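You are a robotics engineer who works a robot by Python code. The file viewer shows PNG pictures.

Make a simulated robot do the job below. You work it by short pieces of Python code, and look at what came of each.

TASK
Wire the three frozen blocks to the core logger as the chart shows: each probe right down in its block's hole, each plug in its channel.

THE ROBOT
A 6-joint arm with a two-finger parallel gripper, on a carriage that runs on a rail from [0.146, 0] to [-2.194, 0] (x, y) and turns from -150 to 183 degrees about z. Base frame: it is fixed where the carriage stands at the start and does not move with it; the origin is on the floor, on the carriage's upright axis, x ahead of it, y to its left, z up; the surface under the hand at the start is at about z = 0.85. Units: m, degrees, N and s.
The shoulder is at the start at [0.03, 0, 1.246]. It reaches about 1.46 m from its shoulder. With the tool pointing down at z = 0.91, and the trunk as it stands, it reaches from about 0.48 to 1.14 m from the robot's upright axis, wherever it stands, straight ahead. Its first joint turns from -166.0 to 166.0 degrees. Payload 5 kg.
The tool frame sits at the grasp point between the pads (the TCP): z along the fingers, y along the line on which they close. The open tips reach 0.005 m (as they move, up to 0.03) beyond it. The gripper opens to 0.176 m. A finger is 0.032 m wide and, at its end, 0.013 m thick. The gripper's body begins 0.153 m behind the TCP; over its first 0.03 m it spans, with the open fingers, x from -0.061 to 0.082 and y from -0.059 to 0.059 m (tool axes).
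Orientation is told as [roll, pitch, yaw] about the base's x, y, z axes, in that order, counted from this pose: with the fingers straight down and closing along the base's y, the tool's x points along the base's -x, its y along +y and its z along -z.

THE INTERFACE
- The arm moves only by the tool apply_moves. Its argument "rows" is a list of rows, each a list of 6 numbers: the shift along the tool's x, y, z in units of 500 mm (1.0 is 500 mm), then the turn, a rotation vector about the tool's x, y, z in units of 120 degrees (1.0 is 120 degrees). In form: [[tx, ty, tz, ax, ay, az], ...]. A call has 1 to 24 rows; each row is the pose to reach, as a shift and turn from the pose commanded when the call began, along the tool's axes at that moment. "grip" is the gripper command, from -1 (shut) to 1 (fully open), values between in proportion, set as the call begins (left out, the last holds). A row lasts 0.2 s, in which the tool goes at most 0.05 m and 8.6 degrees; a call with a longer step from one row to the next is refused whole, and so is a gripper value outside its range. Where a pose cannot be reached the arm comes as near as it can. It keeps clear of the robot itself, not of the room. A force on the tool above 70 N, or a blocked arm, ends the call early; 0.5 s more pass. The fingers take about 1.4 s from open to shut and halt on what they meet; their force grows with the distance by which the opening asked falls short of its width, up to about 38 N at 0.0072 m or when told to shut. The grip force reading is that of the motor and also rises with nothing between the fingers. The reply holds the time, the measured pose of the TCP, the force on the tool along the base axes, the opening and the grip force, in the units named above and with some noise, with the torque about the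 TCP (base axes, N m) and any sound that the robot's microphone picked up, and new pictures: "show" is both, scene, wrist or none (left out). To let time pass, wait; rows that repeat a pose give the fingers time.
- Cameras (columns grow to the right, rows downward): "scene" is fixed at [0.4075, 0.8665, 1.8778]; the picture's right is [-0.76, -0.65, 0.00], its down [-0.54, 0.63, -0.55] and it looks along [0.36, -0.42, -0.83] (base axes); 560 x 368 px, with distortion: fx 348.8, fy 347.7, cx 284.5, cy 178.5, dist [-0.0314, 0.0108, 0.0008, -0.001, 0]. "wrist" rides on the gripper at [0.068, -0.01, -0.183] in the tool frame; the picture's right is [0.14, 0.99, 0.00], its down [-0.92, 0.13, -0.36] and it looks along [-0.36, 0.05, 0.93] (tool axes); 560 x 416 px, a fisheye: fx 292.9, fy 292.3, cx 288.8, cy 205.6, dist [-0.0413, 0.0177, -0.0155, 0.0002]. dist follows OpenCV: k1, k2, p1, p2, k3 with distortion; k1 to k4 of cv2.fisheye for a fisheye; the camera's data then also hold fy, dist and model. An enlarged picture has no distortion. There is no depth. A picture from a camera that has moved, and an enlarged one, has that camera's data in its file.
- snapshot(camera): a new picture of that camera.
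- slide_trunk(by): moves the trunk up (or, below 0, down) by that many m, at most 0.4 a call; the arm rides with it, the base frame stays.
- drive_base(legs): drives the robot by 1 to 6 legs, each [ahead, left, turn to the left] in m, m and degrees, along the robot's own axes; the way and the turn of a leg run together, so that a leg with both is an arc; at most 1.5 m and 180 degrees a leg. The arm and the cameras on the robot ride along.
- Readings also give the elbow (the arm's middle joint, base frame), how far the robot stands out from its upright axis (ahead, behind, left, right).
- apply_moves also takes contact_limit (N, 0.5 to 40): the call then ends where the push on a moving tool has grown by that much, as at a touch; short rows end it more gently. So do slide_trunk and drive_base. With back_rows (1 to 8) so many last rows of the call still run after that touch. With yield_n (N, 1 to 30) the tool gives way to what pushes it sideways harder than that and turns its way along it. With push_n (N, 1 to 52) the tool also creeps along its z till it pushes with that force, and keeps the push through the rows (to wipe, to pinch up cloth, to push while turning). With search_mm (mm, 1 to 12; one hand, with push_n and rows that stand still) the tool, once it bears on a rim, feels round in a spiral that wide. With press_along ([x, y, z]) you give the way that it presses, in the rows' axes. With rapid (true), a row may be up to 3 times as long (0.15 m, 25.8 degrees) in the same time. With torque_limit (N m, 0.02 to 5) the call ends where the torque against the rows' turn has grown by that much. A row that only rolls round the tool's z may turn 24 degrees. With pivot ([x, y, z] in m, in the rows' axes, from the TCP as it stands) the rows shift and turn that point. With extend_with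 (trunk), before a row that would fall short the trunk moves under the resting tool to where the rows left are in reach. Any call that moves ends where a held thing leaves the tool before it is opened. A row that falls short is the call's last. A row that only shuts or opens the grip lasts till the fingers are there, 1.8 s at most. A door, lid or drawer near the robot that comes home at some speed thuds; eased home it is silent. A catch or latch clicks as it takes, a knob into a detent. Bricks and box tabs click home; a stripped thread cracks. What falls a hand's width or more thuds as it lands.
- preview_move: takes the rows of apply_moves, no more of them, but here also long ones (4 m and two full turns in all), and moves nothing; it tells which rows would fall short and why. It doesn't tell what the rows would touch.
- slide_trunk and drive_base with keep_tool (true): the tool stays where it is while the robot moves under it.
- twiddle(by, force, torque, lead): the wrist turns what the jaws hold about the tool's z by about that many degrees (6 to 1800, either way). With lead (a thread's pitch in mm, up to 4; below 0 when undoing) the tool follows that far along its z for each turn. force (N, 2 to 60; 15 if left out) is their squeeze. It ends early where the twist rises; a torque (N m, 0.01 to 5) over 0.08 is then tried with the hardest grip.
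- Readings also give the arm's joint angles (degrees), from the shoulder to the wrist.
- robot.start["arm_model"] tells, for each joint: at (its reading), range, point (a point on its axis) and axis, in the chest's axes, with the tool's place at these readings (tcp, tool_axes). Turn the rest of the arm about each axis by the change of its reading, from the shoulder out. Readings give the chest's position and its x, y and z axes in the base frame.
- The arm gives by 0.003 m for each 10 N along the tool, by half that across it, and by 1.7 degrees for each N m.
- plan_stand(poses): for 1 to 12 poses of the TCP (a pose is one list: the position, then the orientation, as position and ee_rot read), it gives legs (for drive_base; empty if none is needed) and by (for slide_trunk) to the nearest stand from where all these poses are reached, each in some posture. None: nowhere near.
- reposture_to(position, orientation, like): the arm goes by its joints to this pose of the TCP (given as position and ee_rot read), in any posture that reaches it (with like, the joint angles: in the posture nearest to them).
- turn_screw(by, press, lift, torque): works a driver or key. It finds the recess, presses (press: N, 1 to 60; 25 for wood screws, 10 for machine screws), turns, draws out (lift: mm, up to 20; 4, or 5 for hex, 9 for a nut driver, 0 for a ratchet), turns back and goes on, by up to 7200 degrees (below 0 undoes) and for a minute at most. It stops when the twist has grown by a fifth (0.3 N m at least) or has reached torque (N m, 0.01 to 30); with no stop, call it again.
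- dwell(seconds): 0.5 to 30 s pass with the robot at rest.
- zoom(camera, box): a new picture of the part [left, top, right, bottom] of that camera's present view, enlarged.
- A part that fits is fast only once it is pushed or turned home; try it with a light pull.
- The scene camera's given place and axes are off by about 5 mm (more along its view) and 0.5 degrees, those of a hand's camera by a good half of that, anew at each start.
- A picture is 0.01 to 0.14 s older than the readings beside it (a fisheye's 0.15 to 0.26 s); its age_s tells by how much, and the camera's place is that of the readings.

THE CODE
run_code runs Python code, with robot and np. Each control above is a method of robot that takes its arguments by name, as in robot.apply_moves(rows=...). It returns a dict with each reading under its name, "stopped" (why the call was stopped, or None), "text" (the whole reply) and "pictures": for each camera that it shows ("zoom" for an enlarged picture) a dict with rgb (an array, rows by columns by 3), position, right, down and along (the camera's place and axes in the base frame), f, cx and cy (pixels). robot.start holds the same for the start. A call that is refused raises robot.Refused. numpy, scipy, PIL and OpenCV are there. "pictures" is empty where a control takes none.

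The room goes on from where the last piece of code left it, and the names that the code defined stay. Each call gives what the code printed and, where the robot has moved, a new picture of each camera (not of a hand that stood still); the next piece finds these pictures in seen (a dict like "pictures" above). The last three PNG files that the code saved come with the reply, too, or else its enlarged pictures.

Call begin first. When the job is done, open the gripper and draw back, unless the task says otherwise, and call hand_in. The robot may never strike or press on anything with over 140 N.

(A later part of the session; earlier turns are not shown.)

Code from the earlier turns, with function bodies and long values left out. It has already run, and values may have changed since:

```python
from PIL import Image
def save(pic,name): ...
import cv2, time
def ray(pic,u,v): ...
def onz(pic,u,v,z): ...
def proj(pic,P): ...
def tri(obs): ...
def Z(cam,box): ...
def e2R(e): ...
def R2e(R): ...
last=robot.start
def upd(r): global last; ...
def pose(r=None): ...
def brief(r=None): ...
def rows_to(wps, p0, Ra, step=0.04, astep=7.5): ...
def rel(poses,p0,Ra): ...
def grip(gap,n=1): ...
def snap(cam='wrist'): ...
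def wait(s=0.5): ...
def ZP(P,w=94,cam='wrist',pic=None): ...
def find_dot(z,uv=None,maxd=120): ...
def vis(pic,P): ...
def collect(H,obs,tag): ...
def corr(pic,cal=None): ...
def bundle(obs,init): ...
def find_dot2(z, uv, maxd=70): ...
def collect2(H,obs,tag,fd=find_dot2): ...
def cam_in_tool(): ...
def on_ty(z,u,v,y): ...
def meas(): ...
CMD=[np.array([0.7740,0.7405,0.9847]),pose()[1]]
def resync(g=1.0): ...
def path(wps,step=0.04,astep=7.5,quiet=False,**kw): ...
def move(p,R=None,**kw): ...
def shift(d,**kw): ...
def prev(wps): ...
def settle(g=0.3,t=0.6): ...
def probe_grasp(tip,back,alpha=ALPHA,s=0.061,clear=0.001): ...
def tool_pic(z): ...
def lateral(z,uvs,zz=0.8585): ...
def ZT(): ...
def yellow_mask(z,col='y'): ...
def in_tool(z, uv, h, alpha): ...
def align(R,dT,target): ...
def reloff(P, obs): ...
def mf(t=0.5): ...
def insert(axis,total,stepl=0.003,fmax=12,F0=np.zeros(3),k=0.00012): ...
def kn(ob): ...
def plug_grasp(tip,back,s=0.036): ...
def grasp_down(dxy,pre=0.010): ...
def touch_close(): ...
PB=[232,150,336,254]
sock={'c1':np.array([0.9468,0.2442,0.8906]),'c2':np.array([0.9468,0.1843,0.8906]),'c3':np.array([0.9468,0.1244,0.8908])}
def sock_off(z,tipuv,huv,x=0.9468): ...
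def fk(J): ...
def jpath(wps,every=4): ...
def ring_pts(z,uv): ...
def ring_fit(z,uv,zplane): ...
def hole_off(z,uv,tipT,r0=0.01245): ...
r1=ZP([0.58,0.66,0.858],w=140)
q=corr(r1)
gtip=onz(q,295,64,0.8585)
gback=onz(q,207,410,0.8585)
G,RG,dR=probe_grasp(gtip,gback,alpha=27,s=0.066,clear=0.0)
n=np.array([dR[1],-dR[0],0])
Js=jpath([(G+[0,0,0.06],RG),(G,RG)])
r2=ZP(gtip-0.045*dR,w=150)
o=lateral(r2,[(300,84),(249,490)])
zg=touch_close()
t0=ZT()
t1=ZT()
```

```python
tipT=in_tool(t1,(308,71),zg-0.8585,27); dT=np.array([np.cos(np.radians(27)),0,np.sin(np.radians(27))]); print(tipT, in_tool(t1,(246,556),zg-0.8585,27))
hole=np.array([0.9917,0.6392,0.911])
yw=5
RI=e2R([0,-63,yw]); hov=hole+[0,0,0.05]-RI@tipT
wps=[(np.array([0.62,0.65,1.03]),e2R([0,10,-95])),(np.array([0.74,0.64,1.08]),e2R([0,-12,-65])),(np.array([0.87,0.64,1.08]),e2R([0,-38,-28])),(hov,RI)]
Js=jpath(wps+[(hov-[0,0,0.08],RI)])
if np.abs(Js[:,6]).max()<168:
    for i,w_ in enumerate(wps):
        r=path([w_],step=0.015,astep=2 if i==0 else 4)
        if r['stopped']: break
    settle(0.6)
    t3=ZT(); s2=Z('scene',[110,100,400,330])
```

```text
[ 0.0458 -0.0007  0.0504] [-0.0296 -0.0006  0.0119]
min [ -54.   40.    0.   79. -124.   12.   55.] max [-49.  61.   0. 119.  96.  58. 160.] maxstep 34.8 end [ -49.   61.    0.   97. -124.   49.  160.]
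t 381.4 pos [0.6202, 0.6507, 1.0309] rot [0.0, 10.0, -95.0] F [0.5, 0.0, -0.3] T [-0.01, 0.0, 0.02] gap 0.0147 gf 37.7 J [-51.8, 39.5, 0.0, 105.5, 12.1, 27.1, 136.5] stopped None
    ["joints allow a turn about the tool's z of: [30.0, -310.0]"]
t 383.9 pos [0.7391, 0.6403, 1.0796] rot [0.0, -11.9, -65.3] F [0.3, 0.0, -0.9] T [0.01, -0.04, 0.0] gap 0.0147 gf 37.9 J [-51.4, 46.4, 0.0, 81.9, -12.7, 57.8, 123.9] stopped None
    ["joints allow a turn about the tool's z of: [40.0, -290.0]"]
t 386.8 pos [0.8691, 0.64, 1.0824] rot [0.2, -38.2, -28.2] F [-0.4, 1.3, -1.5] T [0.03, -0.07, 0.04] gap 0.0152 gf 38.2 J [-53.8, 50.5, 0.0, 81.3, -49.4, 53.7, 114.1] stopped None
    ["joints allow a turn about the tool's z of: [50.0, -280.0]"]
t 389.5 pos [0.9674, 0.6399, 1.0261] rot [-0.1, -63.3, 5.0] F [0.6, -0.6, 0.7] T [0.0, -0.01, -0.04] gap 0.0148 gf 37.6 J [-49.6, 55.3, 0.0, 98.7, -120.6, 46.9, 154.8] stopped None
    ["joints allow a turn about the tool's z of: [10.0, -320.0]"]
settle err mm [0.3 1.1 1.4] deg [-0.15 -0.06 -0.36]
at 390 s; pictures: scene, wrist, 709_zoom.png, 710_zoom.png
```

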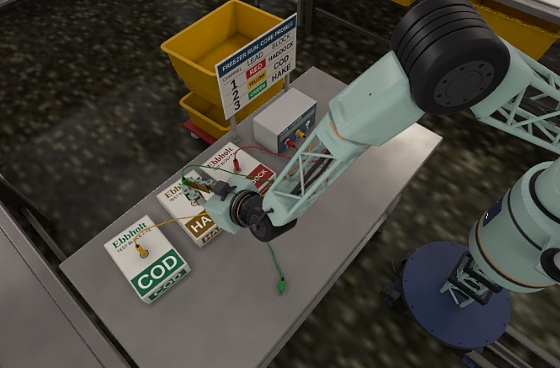

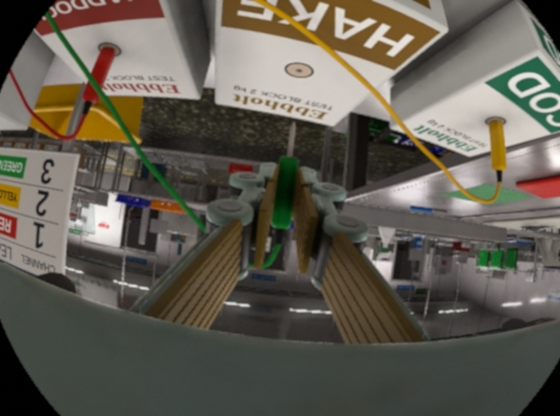

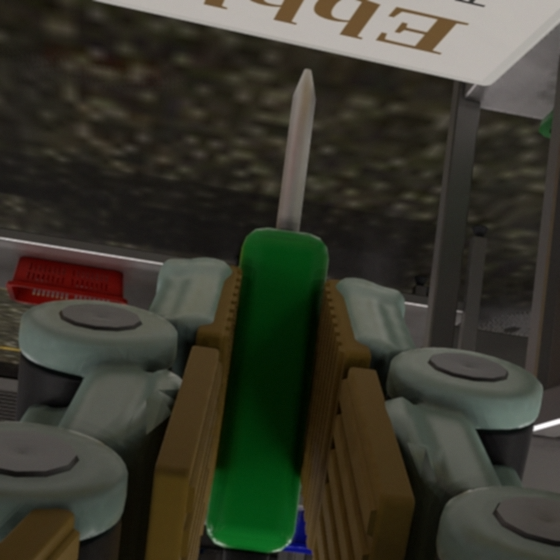

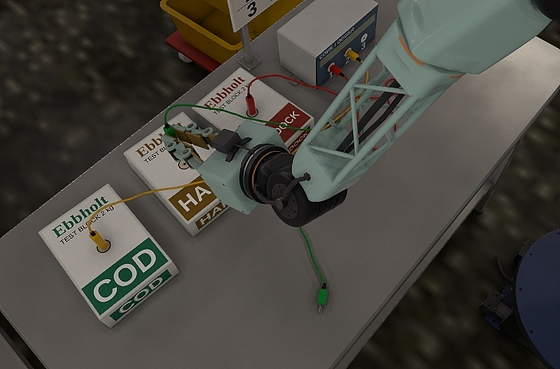

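```python
move(hole+[0,0,0.004]-RI@tipT,RI,step=0.008); settle(0.3,t=1.0)
t3=Z('wrist',[246,70,340,164]); s1=ZP(hole+[0,0,0.003],w=50,cam='scene')
d=find_dot(t3,proj(corr(t3),hole)); print(d,proj(tool_pic(t3),tipT))
```

```text
t 391.6 pos [0.9668, 0.6369, 0.9803] rot [-0.3, -63.0, 5.4] F [0.6, 0.1, -0.4] T [0.01, -0.03, -0.02] gap 0.0148 gf 37.5 J [-49.4, 58.7, 0.0, 98.3, -123.4, 48.3, 158.4] stopped None
    ["joints allow a turn about the tool's z of: [10.0, -330.0]"]
settle err mm [-0.1 -1.1  0.5] deg [-0.21  0.07  0.16]
None [283.7917 333.0113]
at 393 s; pictures: scene, wrist, 716_zoom.png, 718_zoom.png
```

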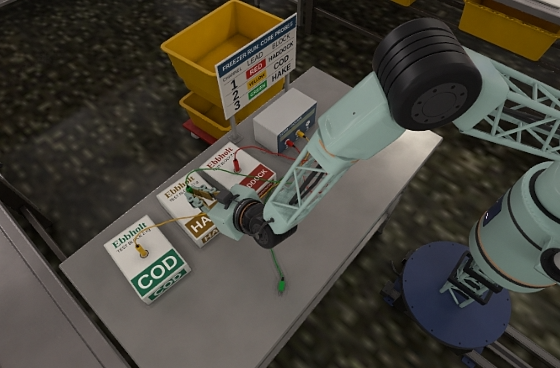

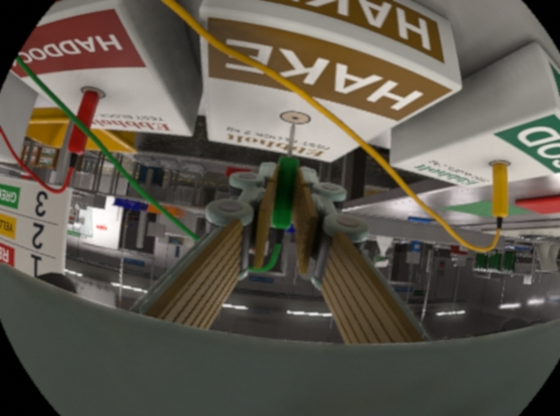

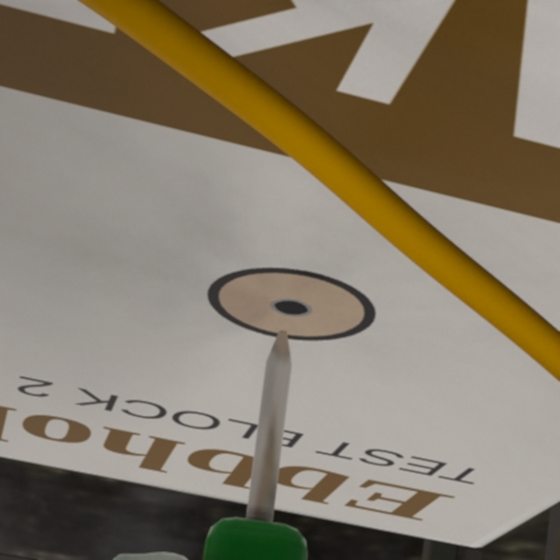

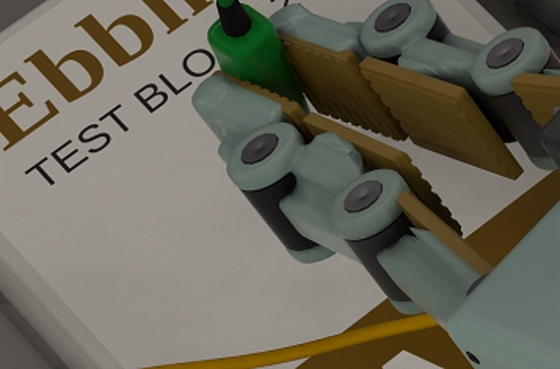

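```python
tip2=in_tool(t3,(283,330),zg-0.8585,27)
D=hole_off(t3,(291,307),tip2)
if np.linalg.norm(D[:2])<0.003:
    shift([-D[0],-D[1],-(D[2]-0.0015)],quiet=True); wait(1)
    t4=Z('wrist',[246,70,340,164])
```

```text
r 12.297319644071553 hole [0.9929 0.6382 0.9099] tip-hole mm [-0.7876 -0.8039  4.2571]
at 394 s; pictures: scene, wrist, 722_zoom.png
```

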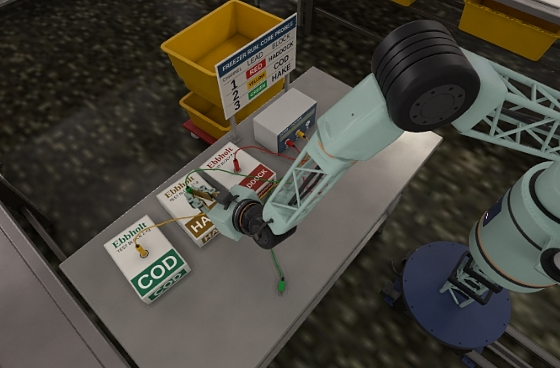

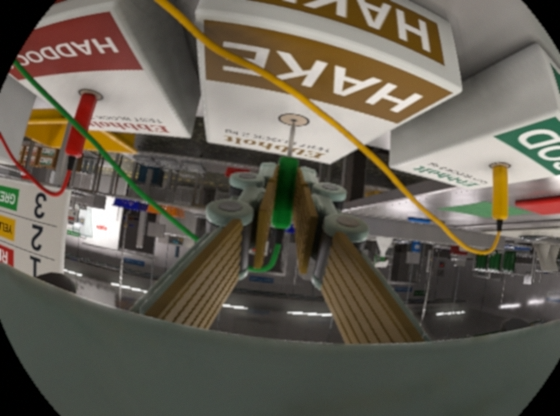

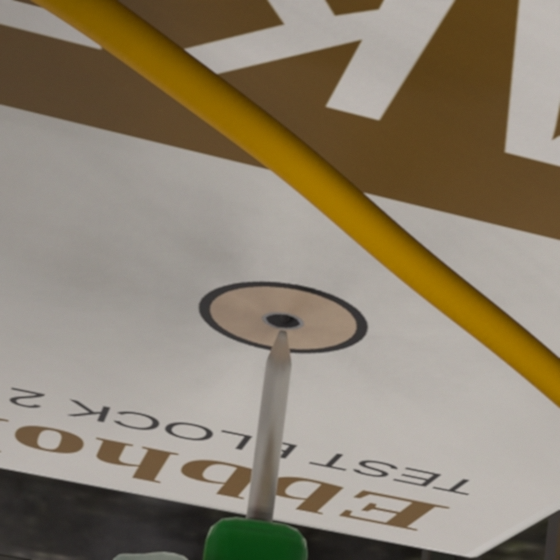

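```python
D=hole_off(t4,(283,321),tip2)
shift([-D[0]*0.6,-D[1]*0.6,0],quiet=True); F0=mf(); z0=CMD[0][2]-D[2]; print(F0,z0)
r=shift([0,0,-0.008],step=0.001,contact_limit=4); print(mf())
t5=Z('wrist',[246,70,340,164])
```

```text
r 12.521210368867822 hole [0.9926 0.6377 0.9115] tip-hole mm [0.7429 0.3657 1.3452]
[0.05 0.   0.01] 0.9747177934615809
t 397.3 pos [0.9669, 0.6381, 0.969] rot [-0.3, -63.3, 5.5] F [0.9, -0.1, 0.8] T [0.06, -0.19, 0.03] gap 0.0148 gf 37.6 J [-49.5, 59.6, 0.0, 98.1, -124.0, 48.8, 159.2] stopped None
    ["joints allow a turn about the tool's z of: [10.0, -330.0]"]
[1.85 0.08 0.46]
at 398 s; pictures: scene, wrist, 728_zoom.png
```

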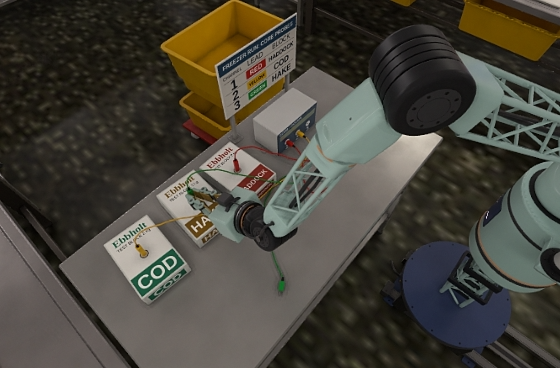

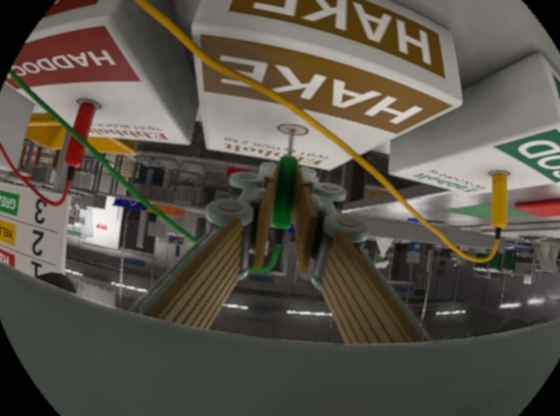

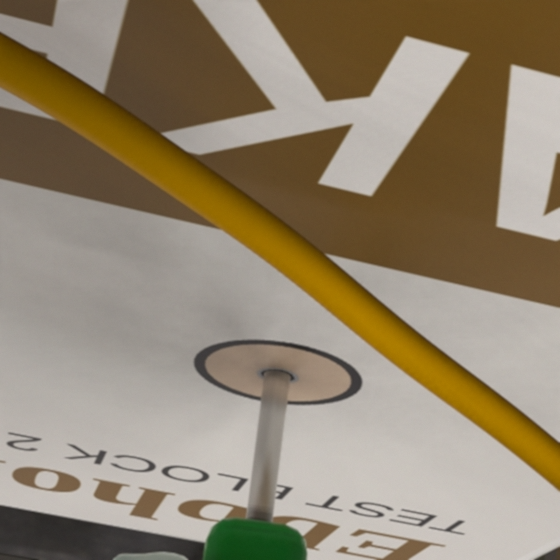

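```python
insert([0,0,-1],0.021,F0=np.array([0,0,-0.1]),k=0.00015)
if np.linalg.norm(last['contact_force'])<12:
    insert([0,0,-1],0.0135,stepl=0.0015,fmax=15,F0=np.array([0,0,-0.1]))
t4=Z('wrist',[246,90,340,184])
```

```text
0.003 cmd [0.9683 0.6381 0.9651] meas [0.9683, 0.6369, 0.966] F [ 0.08 -0.02  0.11] T [0.03, -0.02, 0.01] gap 0.0148 []
0.006 cmd [0.9683 0.6381 0.9621] meas [0.968, 0.6375, 0.9622] F [ 0.01 -0.58  2.87] T [-0.02, -0.06, 0.0] gap 0.0148 []
0.009 cmd [0.9683 0.638  0.9591] meas [0.9668, 0.6371, 0.9603] F [ 0.16 -0.29  1.93] T [0.01, -0.09, -0.01] gap 0.0148 []
0.012 cmd [0.9683 0.6379 0.9561] meas [0.9669, 0.6374, 0.9565] F [0.75 0.07 2.85] T [0.02, -0.08, -0.03] gap 0.0148 []
0.015 cmd [0.9684 0.6379 0.9531] meas [0.9672, 0.6375, 0.9565] F [ 0.24 -0.31  7.07] T [0.02, -0.15, -0.02] gap 0.0148 []
0.018 cmd [0.9684 0.6379 0.9501] meas [0.9655, 0.6379, 0.952] F [-0.92 -2.52  6.53] T [-0.15, -0.09, -0.03] gap 0.0148 []
0.021 cmd [0.9683 0.6375 0.9471] meas [0.9676, 0.6373, 0.9488] F [-0.88 -1.85  5.72] T [-0.1, -0.06, -0.06] gap 0.0148 []
0.0015 cmd [0.9682 0.6373 0.9456] meas [0.9668, 0.6377, 0.9476] F [ 1.36 -1.77  6.36] T [-0.08, -0.21, -0.04] gap 0.0148 []
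0.003 cmd [0.9683 0.6371 0.9441] meas [0.967, 0.6376, 0.9473] F [-0.78 -1.97  6.28] T [-0.1, -0.14, -0.04] gap 0.0148 []
0.0045 cmd [0.9682 0.6369 0.9426] meas [0.966, 0.6374, 0.947] F [ 0.88 -0.25  6.54] T [-0.01, -0.24, -0.03] gap 0.0148 ['heard: snap']
0.006 cmd [0.9683 0.6368 0.9411] meas [0.9668, 0.6381, 0.9449] F [ 0.63 -0.08  8.92] T [0.02, -0.22, -0.01] gap 0.0148 []
0.0075 cmd [0.9684 0.6368 0.9396] meas [0.9668, 0.6381, 0.9449] F [-3.01 -0.84 13.5 ] T [-0.03, -0.17, -0.03] gap 0.0148 []
0.009 cmd [0.968  0.6367 0.9381] meas [0.9666, 0.638, 0.9448] F [-1.01  0.34 15.17] T [0.03, -0.28, 0.04] gap 0.0148 []
at 417 s; pictures: scene, wrist, 758_zoom.png
```

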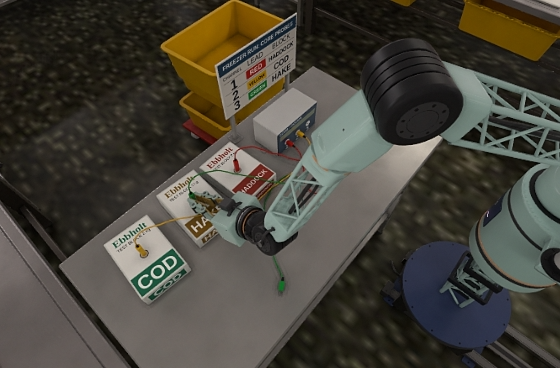

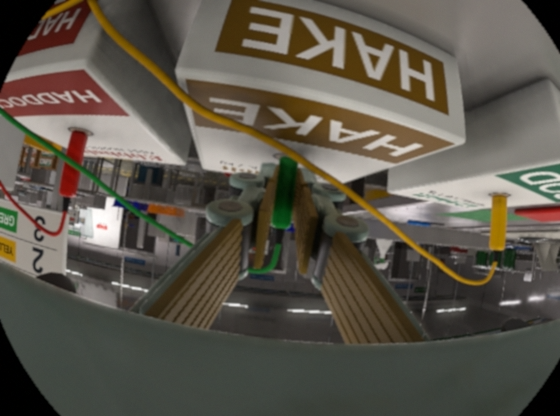

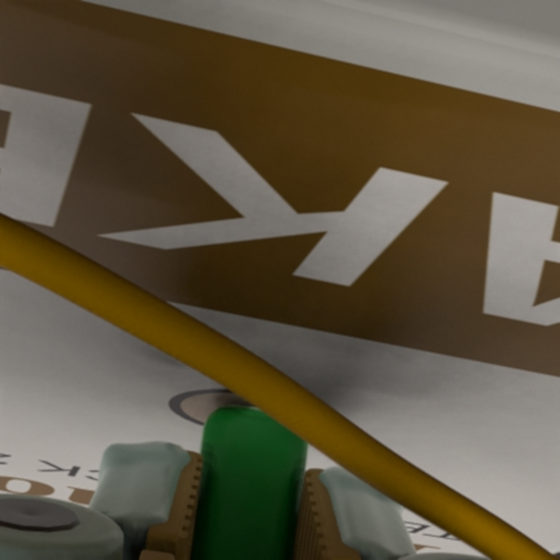

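```python
shift([0,0,0.006],step=0.002,quiet=True); print(mf())
grip(0.036); wait(0.5)
shift(-0.04*CMD[1][:,2]+[0,0,0.015],step=0.008); settle(0.7)
t4=Z('wrist',[226,70,366,210])
shift(-0.04*CMD[1][:,2]+[0,0,0.07],step=0.02)
wps=[(np.array([0.80,0.66,1.10]),e2R([0,-25,-20])),(np.array([0.68,0.64,1.08]),e2R([0,0,0])),(np.array([0.61,0.62,1.0]),e2R([0,0,100]))]
Js=jpath(wps)
if np.abs(Js[:,6]).max()<170:
    path(wps,step=0.03,astep=6); settle(0.6); s2=Z('scene',[110,100,400,330]); rp=ZP([0.61,0.64,0.858],w=110)
```

```text
[-0.26  1.7   4.03]
t 422.5 pos [0.9317, 0.6326, 0.9776] rot [0.0, -62.9, 5.3] F [0.1, -0.5, 0.7] T [-0.02, 0.03, 0.0] gap 0.0355 gf 0.1 J [-51.2, 57.7, 0.0, 102.2, -123.8, 50.3, 161.4] stopped None
    ["joints allow a turn about the tool's z of: [10.0, -330.0]"]
settle err mm [-0.5 -1.1  0.9] deg [0.07 0.05 0.11]
t 424.5 pos [0.8966, 0.6303, 1.0638] rot [0.1, -62.9, 5.3] F [0.5, 1.3, -0.6] T [-0.03, 0.04, 0.02] gap 0.0355 gf 0.0 J [-53.1, 49.8, 0.0, 106.9, -119.4, 49.1, 157.3] stopped None
    ["joints allow a turn about the tool's z of: [10.0, -330.0]"]
min [ -55.   41.    0.   86. -113.   34.  -47.] max [-50.  49.   0. 106.   0.  47. 153.] maxstep 8.2 end [-53.  42.   0. 104.   0.  34. -47.]
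t 431.6 pos [0.609, 0.6191, 0.9961] rot [-0.2, 0.0, 100.2] F [-0.2, -0.5, -1.1] T [0.0, -0.05, 0.01] gap 0.0355 gf 0.1 J [-53.5, 42.4, 0.0, 103.8, -0.2, 33.6, -46.4] stopped None
    ["joints allow a turn about the tool's z of: [220.0, -120.0]"]
settle err mm [-0.5 -1.  -3. ] deg [ 0.01 -0.3   0.06]
at 432 s; pictures: scene, wrist, 768_zoom.png, 775_zoom.png, 777_zoom.png
```

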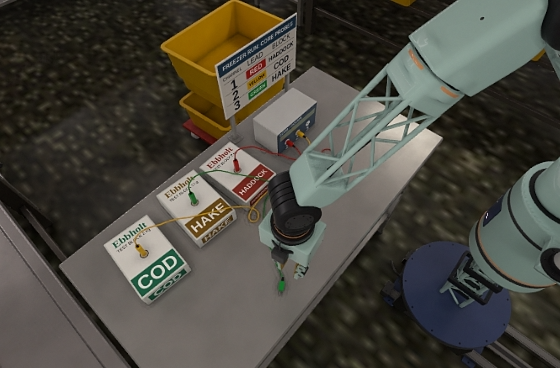

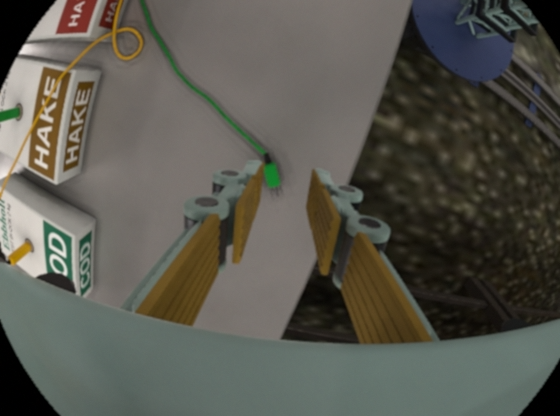

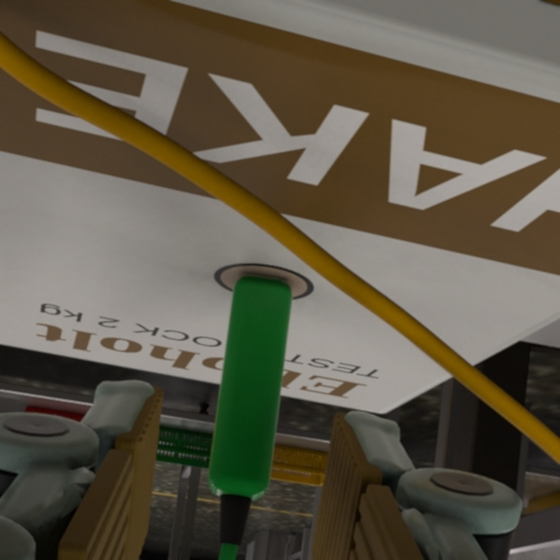

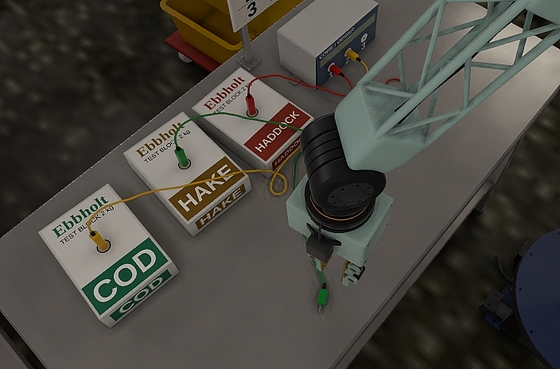

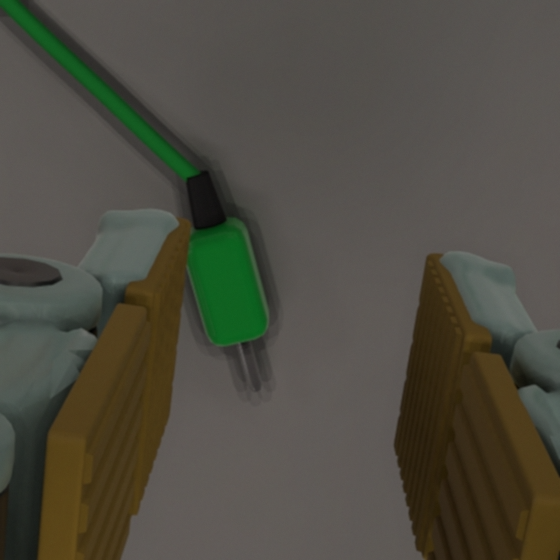

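```python
q=corr(rp)
ptip=onz(q,256,391,0.8575); pback=onz(q,198,177,0.8575); print(ptip,pback,np.linalg.norm(ptip-pback))
G,RG,dP,hd=plug_grasp(ptip,pback); print(G,hd)
grip(0.027); path([(G+[0,0,0.06],RG),(G+[0,0,0.022],RG)],step=0.02); settle(0.5)
yp3=Z('wrist',PB)
```

```text
[0.6047 0.6685 0.8575] [0.6325 0.6239 0.8575] 0.052508395138897775
[0.6238 0.6379 0.8775] 121.96156893264916
t 434.5 pos [0.6236, 0.639, 0.8998] rot [0.1, -0.1, 122.0] F [0.9, 0.9, -0.6] T [0.0, 0.06, -0.04] gap 0.0269 gf 0.0 J [-53.4, 50.6, 0.0, 100.9, 0.3, 28.6, -68.9] stopped None
    ["joints allow a turn about the tool's z of: [240.0, -100.0]"]
settle err mm [-0.2  0.2  0.7] deg [ 0.01 -0.04  0.06]
at 435 s; pictures: scene, wrist, 784_zoom.png
```

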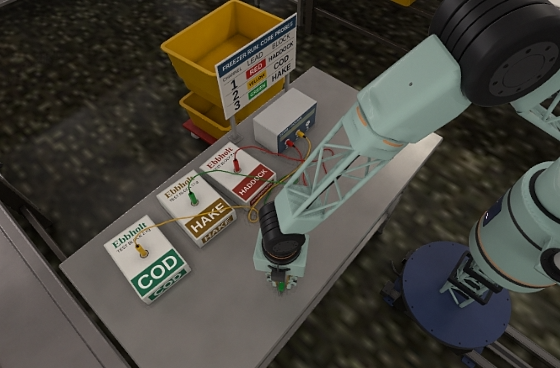

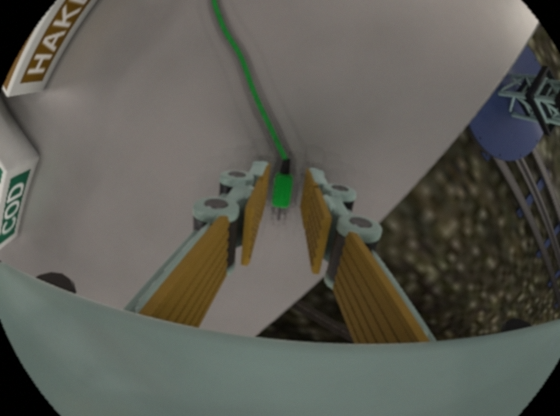

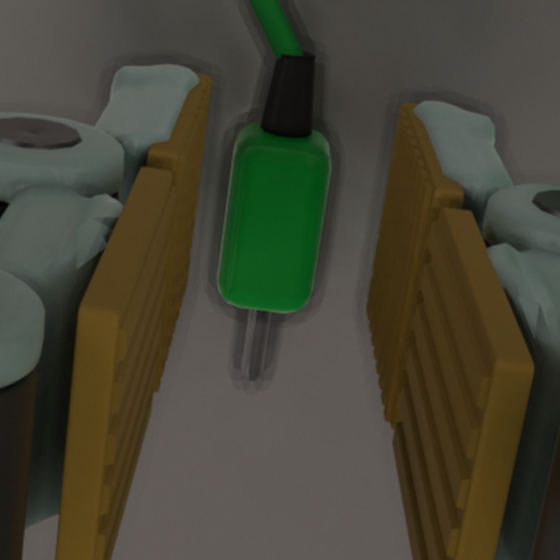

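```python
o=lateral(yp3,[(250,379),(297,57)],zz=0.8575)
shift(CMD[1][:,1]*(o[:,1].mean()+0.0006)+CMD[1][:,0]*(o[0,0]+0.0365)+[0,0,-0.012],quiet=True,step=0.01); wait(0.5)
zg=touch_close(); print(zg)
g0=Z('wrist',PB)
shift([0,0,0.008],step=0.002); shift([0,0,0.04],step=0.008); wait(0.6)
g1=Z('wrist',PB)
Image.fromarray(np.hstack([g0['rgb'],g1['rgb']])).save('a.png')
if last['finger_gap']>0.012:
    path([(np.array([0.64,0.52,1.04]),e2R([0,0,80])),(np.array([0.68,0.32,1.10]),e2R([0,0,20]))],step=0.015,astep=5); print(mf())
    s2=Z('scene',[150,90,400,280]); save(s2,'b.png')
```

```text
[array([-0.0364, -0.0022,  0.0428]), array([ 0.0165, -0.0021,  0.0428])]
t 438.8 pos [0.6253, 0.6395, 0.8787] rot [0.1, -0.1, 122.0] F [0.6, -0.1, 0.6] T [-0.01, -0.03, 0.01] gap 0.0269 gf 0.2 J [-53.3, 52.2, 0.0, 100.5, 0.3, 27.4, -69.0] stopped stopped in row 9: the force on the tool changed by as much as was asked; the commanded pose now lies on the row's line, as far along as the tool got
    ["joints allow a turn about the tool's z of: [240.0, -100.0]", "stopped in row 9: the force on the tool changed by as much as was asked; the commanded pose now lies on the row's line, as far along as the tool got"]
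t 440.9 pos [0.6253, 0.6395, 0.8787] rot [0.1, -0.1, 122.0] F [-0.3, 0.3, -0.2] T [0.0, -0.01, 0.0] gap 0.0151 gf 37.5 J [-53.3, 52.2, 0.0, 100.5, 0.3, 27.4, -69.0] stopped None
    ['mean force: [-0.21, -0.06, 0.1]']
0.8788390990301921
t 442.2 pos [0.6233, 0.6388, 0.8872] rot [0.1, -0.1, 122.0] F [0.7, 0.0, 0.0] T [0.03, -0.01, 0.0] gap 0.0151 gf 37.5 J [-53.3, 51.6, 0.0, 100.5, 0.3, 27.9, -68.9] stopped None
    ["joints allow a turn about the tool's z of: [240.0, -100.0]"]
t 443.8 pos [0.6234, 0.6399, 0.927] rot [0.1, -0.1, 122.0] F [-0.7, 0.3, 0.4] T [-0.02, 0.01, 0.0] gap 0.0151 gf 37.7 J [-53.4, 48.8, 0.0, 100.4, 0.2, 30.8, -68.9] stopped None
    ["joints allow a turn about the tool's z of: [240.0, -100.0]"]
t 450.5 pos [0.6788, 0.3207, 1.1012] rot [0.4, -0.2, 20.1] F [0.1, 0.5, 0.2] T [-0.02, 0.05, 0.04] gap 0.0151 gf 37.1 J [-30.9, 26.5, 0.0, 121.4, 0.6, 31.8, 10.3] stopped None
    ["joints allow a turn about the tool's z of: [160.0, -180.0]"]
[-0.35 -0.22  0.17]
at 451 s; pictures: scene, wrist, a.png, b.png
```

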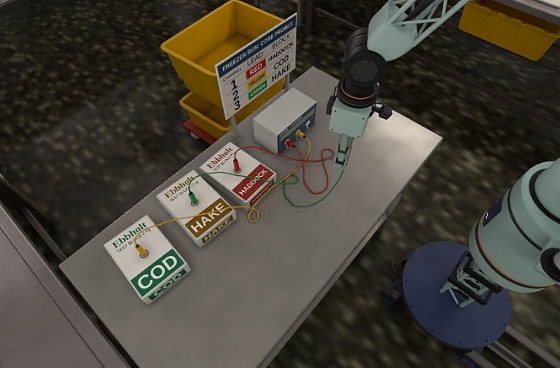

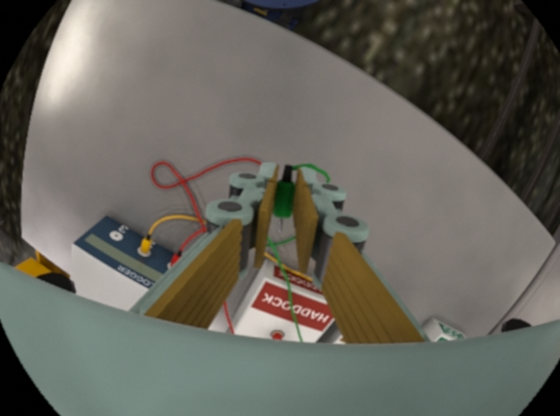

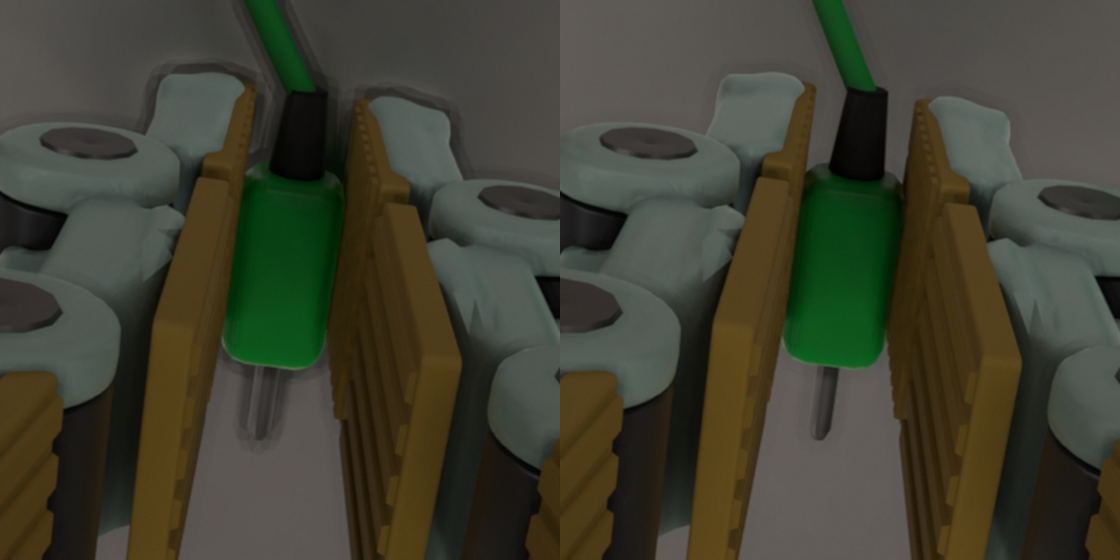

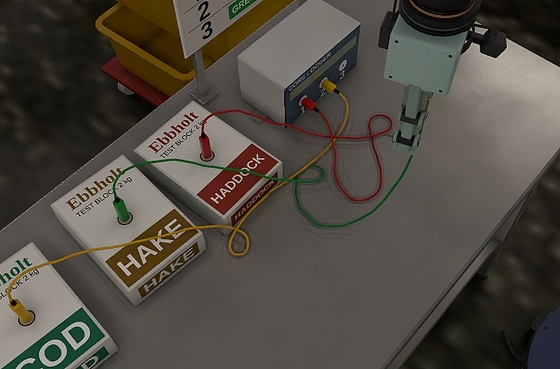

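```python
tipT=onz(tool_pic(g1),260,440,0.0228); backT=onz(tool_pic(g1),308,91,0.0228)
dT=tipT-backT; print(tipT,backT,np.linalg.norm(dT)); dT/=np.linalg.norm(dT); print(dT)
RI=align(e2R([0,0,0]),dT,np.array([1.,0,0])); print(R2e(RI))
hole=sock['c3']+[0,0.0003,0.0004]
wps=[(np.array([0.76,0.15,1.06]),RI),(hole+[-0.05,0,0.06]-RI@tipT,RI)]
jpath(wps)
r=path(wps,step=0.012,astep=4); print(mf()); settle(0.5)
s2=Z('scene',[150,90,400,280])
r=path([(hole+[-0.02,0,0.0]-RI@tipT,RI)],step=0.005,contact_limit=3); settle(0.4)
r=path([(hole+[-0.005,0,0.0]-RI@tipT,RI)],step=0.003,contact_limit=3); settle(0.3,t=1)
g3=Z('wrist',[232,180,326,274])
```

```text
[-0.037  -0.      0.0228] [ 0.0164 -0.0006  0.0228] 0.05339671240645982
[-0.9999  0.0111  0.    ]
[ 0.      0.     -0.6372]
min [-29.  27.   0. 111.  -0.  27.  11.] max [-10.  41.   0. 122.   0.  32.  14.] maxstep 1.7 end [-10.  41.   0. 111.  -0.  27.  11.]
t 457.7 pos [0.8571, 0.1245, 0.9728] rot [0.0, -0.1, -0.8] F [0.3, 0.1, 0.2] T [0.03, 0.01, -0.03] gap 0.0151 gf 37.2 J [-10.0, 41.5, 0.0, 111.1, 0.1, 27.3, 10.8] stopped None
    ["joints allow a turn about the tool's z of: [160.0, -180.0]"]
[-0.13 -0.17 -0.13]
settle err mm [-2.5 -0.5 -0.8] deg [-0.07  0.13 -0.27]
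t 462.1 pos [0.8905, 0.1263, 0.9123] rot [0.3, -0.2, -0.4] F [-0.7, 0.4, -0.4] T [0.0, 0.0, 0.03] gap 0.0148 gf 38.0 J [-9.6, 47.5, 0.0, 107.3, 0.8, 24.9, 9.2] stopped None
    ["joints allow a turn about the tool's z of: [160.0, -180.0]"]
settle err mm [ 0.5  1.3 -1.3] deg [ 0.23 -0.14  0.38]
t 464.0 pos [0.906, 0.1263, 0.9144] rot [0.3, -0.1, -0.4] F [0.3, 0.0, 0.2] T [0.01, 0.04, -0.01] gap 0.0148 gf 37.8 J [-9.3, 48.2, 0.0, 105.0, 0.7, 26.6, 9.0] stopped None
    ["joints allow a turn about the tool's z of: [160.0, -180.0]"]
settle err mm [0.6 0.6 0.5] deg [-0.13  0.23 -0.22]
at 465 s; pictures: scene, wrist, 811_zoom.png, 820_zoom.png
```

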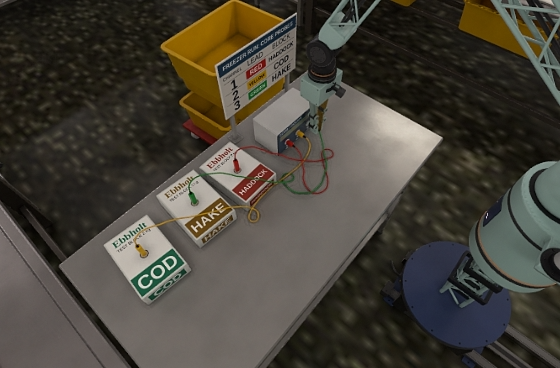

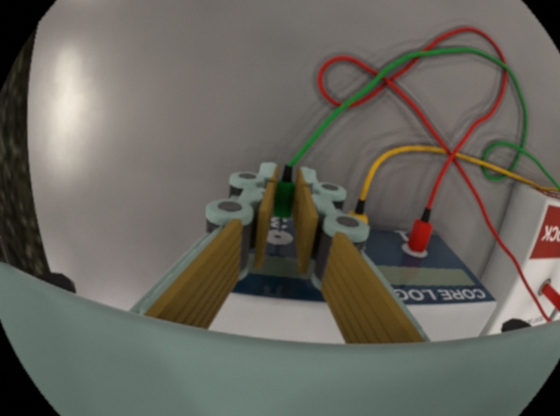

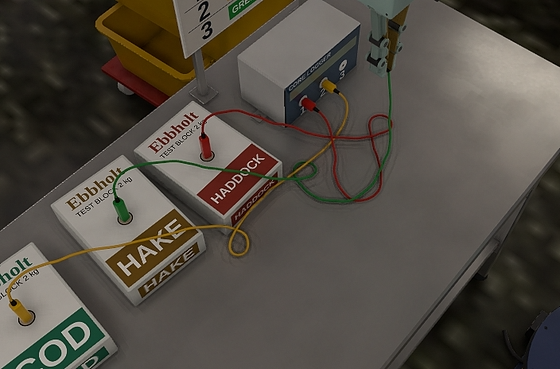

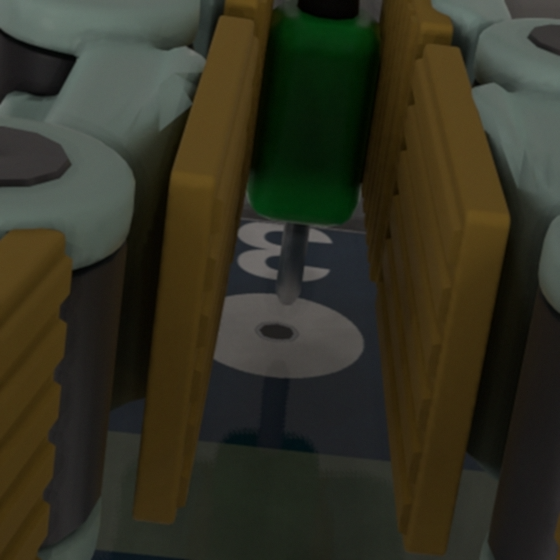

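```python
D,Hs,T=sock_off(g3,(287,304),(276,331)); print(meas()[0],CMD[0])
shift([0,-D[1],0],quiet=True); F0=mf(); print(F0,meas()[0])
g2=Z('wrist',[232,180,326,274])
r=shift([0.006,0,0],step=0.0007,contact_limit=3); print(mf())
g3=Z('wrist',[232,180,326,274])
```

```text
socket [0.9468 0.1232 0.8906] tip [0.942  0.1241 0.8918] tip-socket mm [-4.8314  0.9727  1.1548]
[0.9054 0.1257 0.9145] [0.905  0.1253 0.9141]
[0.05 0.13 0.03] [0.9058 0.1242 0.9133]
t 468.0 pos [0.9114, 0.1239, 0.9137] rot [0.0, 0.2, -0.8] F [0.6, 0.3, 1.3] T [0.01, 0.05, -0.01] gap 0.0148 gf 37.8 J [-9.3, 48.5, 0.0, 104.1, 0.1, 27.6, 10.0] stopped None
    ["joints allow a turn about the tool's z of: [160.0, -180.0]"]
[-0.02 -0.2  -0.09]
at 469 s; pictures: scene, wrist, 826_zoom.png, 829_zoom.png
```

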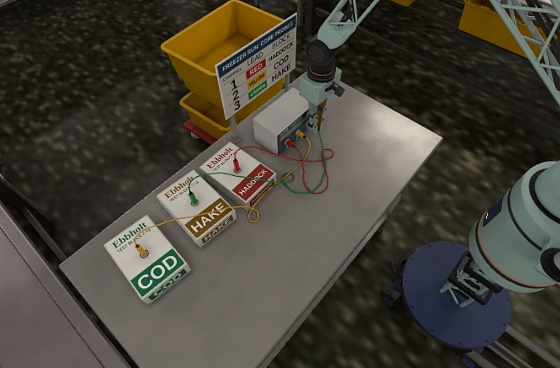

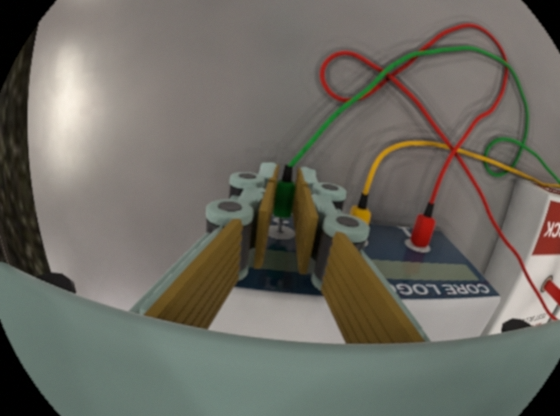

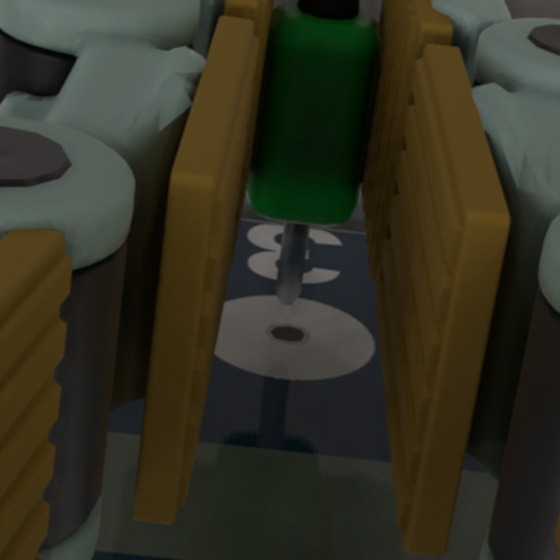

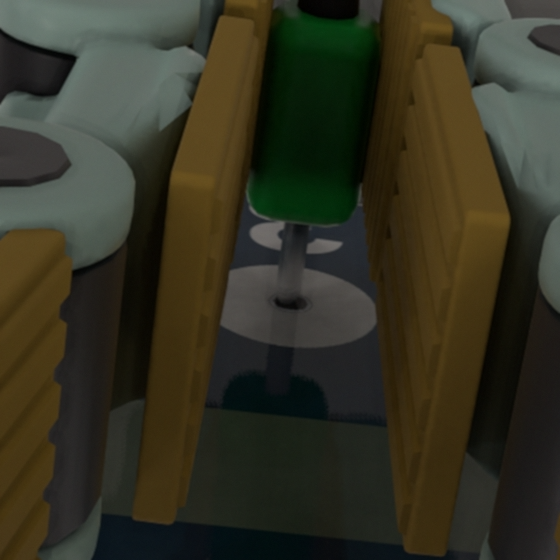

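```python
shift([0,0.0002,0.0003],quiet=True)
insert([1,0,0],0.0225,stepl=0.0015,fmax=16,F0=np.array([0,0,-0.1]))
g3=Z('wrist',[232,170,326,264])
```

```text
0.0015 cmd [0.9125 0.1245 0.9144] meas [0.912, 0.1253, 0.9139] F [0.05 0.   0.12] T [0.01, 0.01, 0.03] gap 0.0148 []
0.003 cmd [0.914  0.1245 0.9144] meas [0.9135, 0.1254, 0.9142] F [-2.31  3.05  0.28] T [0.06, 0.06, 0.11] gap 0.0148 []
0.0045 cmd [0.9155 0.1249 0.9145] meas [0.9144, 0.1264, 0.9135] F [-4.41  0.57  0.36] T [0.04, 0.08, 0.03] gap 0.0148 []
0.006 cmd [0.917  0.125  0.9145] meas [0.917, 0.1269, 0.9141] F [-2.62 -0.98 -0.2 ] T [-0.04, 0.1, -0.02] gap 0.0148 []
0.0075 cmd [0.9185 0.1248 0.9145] meas [0.9172, 0.126, 0.9138] F [-5.36  0.76  0.45] T [0.03, 0.08, 0.05] gap 0.0148 []
0.009 cmd [0.92   0.1249 0.9145] meas [0.9181, 0.1257, 0.9134] F [-5.83  1.89  0.1 ] T [0.08, 0.13, 0.05] gap 0.0148 []
0.0105 cmd [0.9215 0.1252 0.9145] meas [0.9191, 0.1254, 0.9139] F [-8.45  1.26 -0.05] T [0.04, 0.16, 0.02] gap 0.0148 []
0.012 cmd [0.923  0.1253 0.9145] meas [0.9195, 0.1255, 0.9139] F [-9.35  0.    0.57] T [-0.01, 0.2, -0.01] gap 0.0148 []
0.0135 cmd [0.9245 0.1253 0.9146] meas [0.923, 0.1249, 0.9142] F [-8.79  0.89 -0.25] T [-0.02, 0.19, 0.03] gap 0.0148 []
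0.015 cmd [0.926  0.1254 0.9146] meas [0.9227, 0.1257, 0.9135] F [-8.54  1.41 -0.15] T [0.06, 0.17, 0.05] gap 0.0148 ['heard: snap']
0.0165 cmd [0.9275 0.1256 0.9146] meas [0.9245, 0.1256, 0.9139] F [-11.03   0.66  -0.41] T [-0.03, 0.2, 0.0] gap 0.0148 []
0.018 cmd [0.929  0.1257 0.9145] meas [0.9245, 0.1256, 0.9139] F [-14.43  -0.02   0.97] T [0.01, 0.22, 0.06] gap 0.0148 []
0.0195 cmd [0.9305 0.1257 0.9146] meas [0.9246, 0.1256, 0.914] F [-18.75   0.09   1.34] T [0.0, 0.3, 0.05] gap 0.0148 []
at 485 s; pictures: scene, wrist, 859_zoom.png
```

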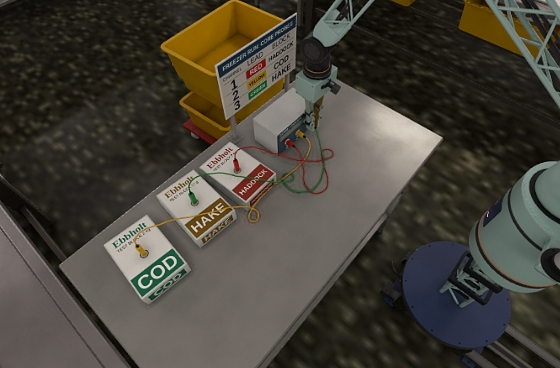

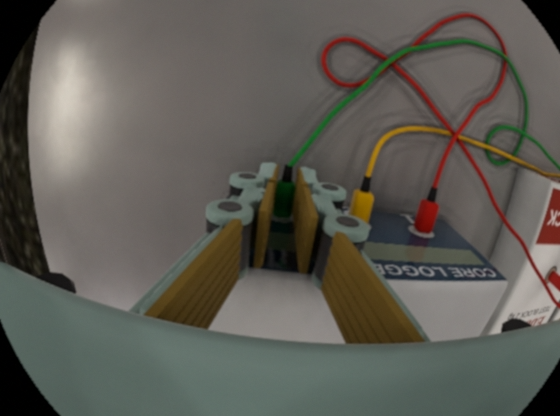

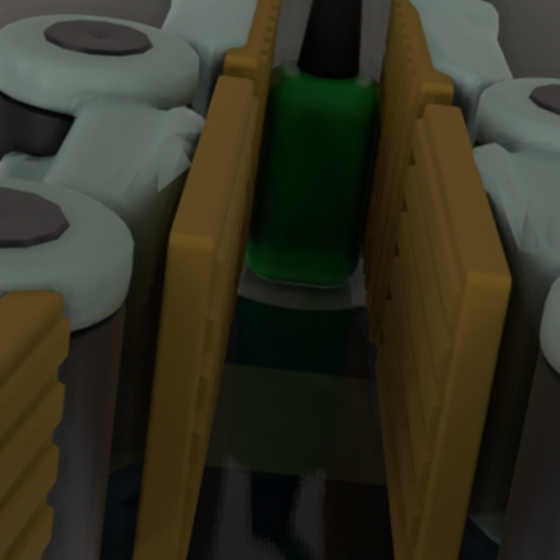

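```python
shift([-0.007,0,0],step=0.002,quiet=True); print(mf())
grip(0.032); wait(0.5)
shift([-0.004,0,0.04],step=0.008); shift([-0.01,0,0.08],step=0.02,quiet=True); settle(0.7)
grip(0.176)
wps=[(np.array([0.945,0.184,1.05]),e2R([0,0,0]))]
path(wps); wait(1)
f1=ZP(sock['c2']+[-0.01,0,0],w=190); f2=ZP(sock['c2']+[-0.02,0,0],w=70,cam='scene')
```

```text
[-0.65 -0.33 -3.33]
t 489.6 pos [0.9202, 0.1255, 0.9544] rot [0.1, 0.0, -0.7] F [0.0, 0.6, -0.3] T [0.01, 0.02, 0.0] gap 0.0315 gf 0.1 J [-9.2, 46.0, 0.0, 102.7, 0.2, 31.3, 9.8] stopped None
    ["joints allow a turn about the tool's z of: [160.0, -180.0]"]
settle err mm [ 1.  -1.   1.1] deg [ 0.06  0.06 -0.04]
t 494.0 pos [0.9452, 0.1836, 1.0479] rot [-0.3, 0.2, 0.0] F [0.2, 0.5, -1.0] T [0.03, 0.02, -0.02] gap 0.1759 gf 0.1 J [-13.2, 42.1, 0.0, 95.5, -0.3, 42.8, 13.4] stopped None
    ["joints allow a turn about the tool's z of: [160.0, -180.0]"]
at 495 s; pictures: scene, wrist, 874_zoom.png, 876_zoom.png
```

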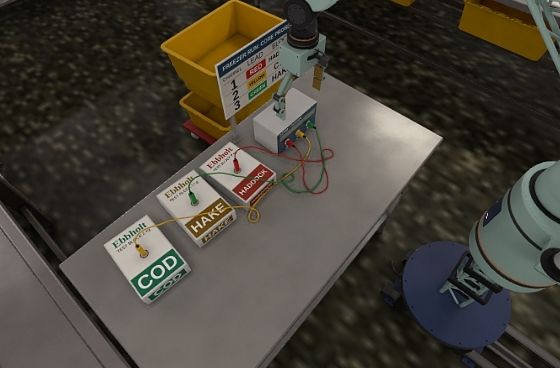

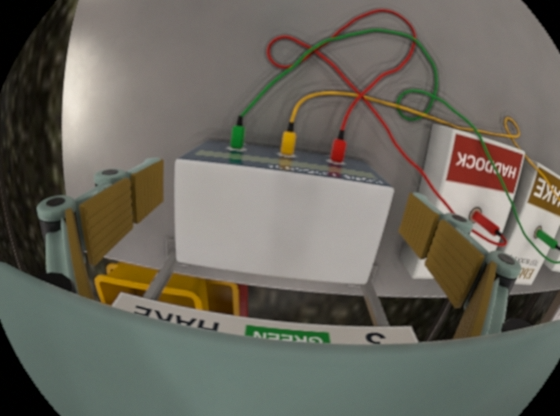

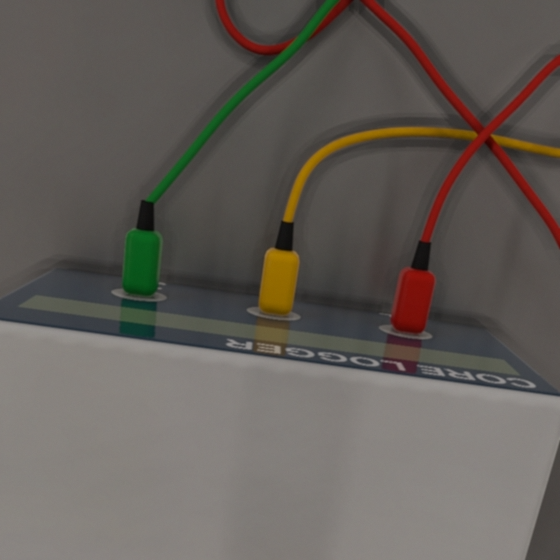

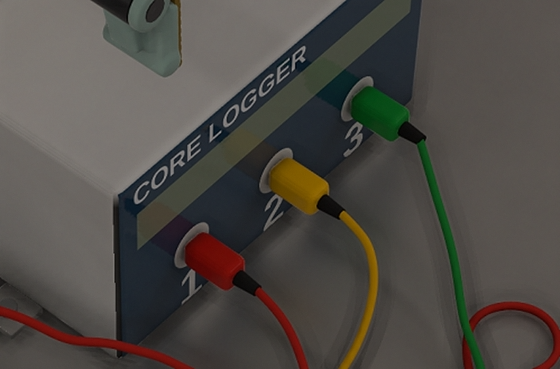

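```python
wps=[(np.array([0.80,0.30,1.14]),e2R([0,0,-15])),(np.array([0.78,0.62,1.12]),e2R([0,-20,-35])),(np.array([0.78,0.68,1.01]),e2R([0,-58,-15]))]
Js=jpath(wps)
if np.abs(Js[:,6]).max()<168:
    path(wps,step=0.03,astep=5); wait(1)
    HH=dict(cod=[0.9695,0.8495,0.911],hake=[0.9922,0.638,0.911],had=[0.981,0.4605,0.911])
    ims=[]
    for n_,P in HH.items():
        P=np.array(P); z_=ZP(P+[0,0,0.03],w=94); im=z_['rgb'].copy()
        for h in (0,0.066):
            u,v=proj(corr(z_),P+[0,0,h]); cv2.drawMarker(im,(int(round(u)),int(round(v))),(0,255,255),cv2.MARKER_CROSS,10,1)
        ims.append(im[60:500,100:460])
    Image.fromarray(np.hstack(ims)).save('a.png')
```

```text
min [-65.  30.   0.  86. -81.  41.  15.] max [-14.  56.   0. 107.   0.  57. 145.] maxstep 5.5 end [-65.  56.   0.  95. -81.  57. 145.]
t 501.3 pos [0.7777, 0.6807, 1.0082] rot [0.0, -57.7, -14.8] F [-0.3, 0.0, -1.0] T [-0.08, -0.15, 0.0] gap 0.1759 gf 0.2 J [-64.7, 55.8, 0.0, 94.7, -81.3, 57.3, 145.0] stopped None
    ["joints allow a turn about the tool's z of: [20.0, -310.0]"]
at 502 s; pictures: scene, wrist, a.png
```

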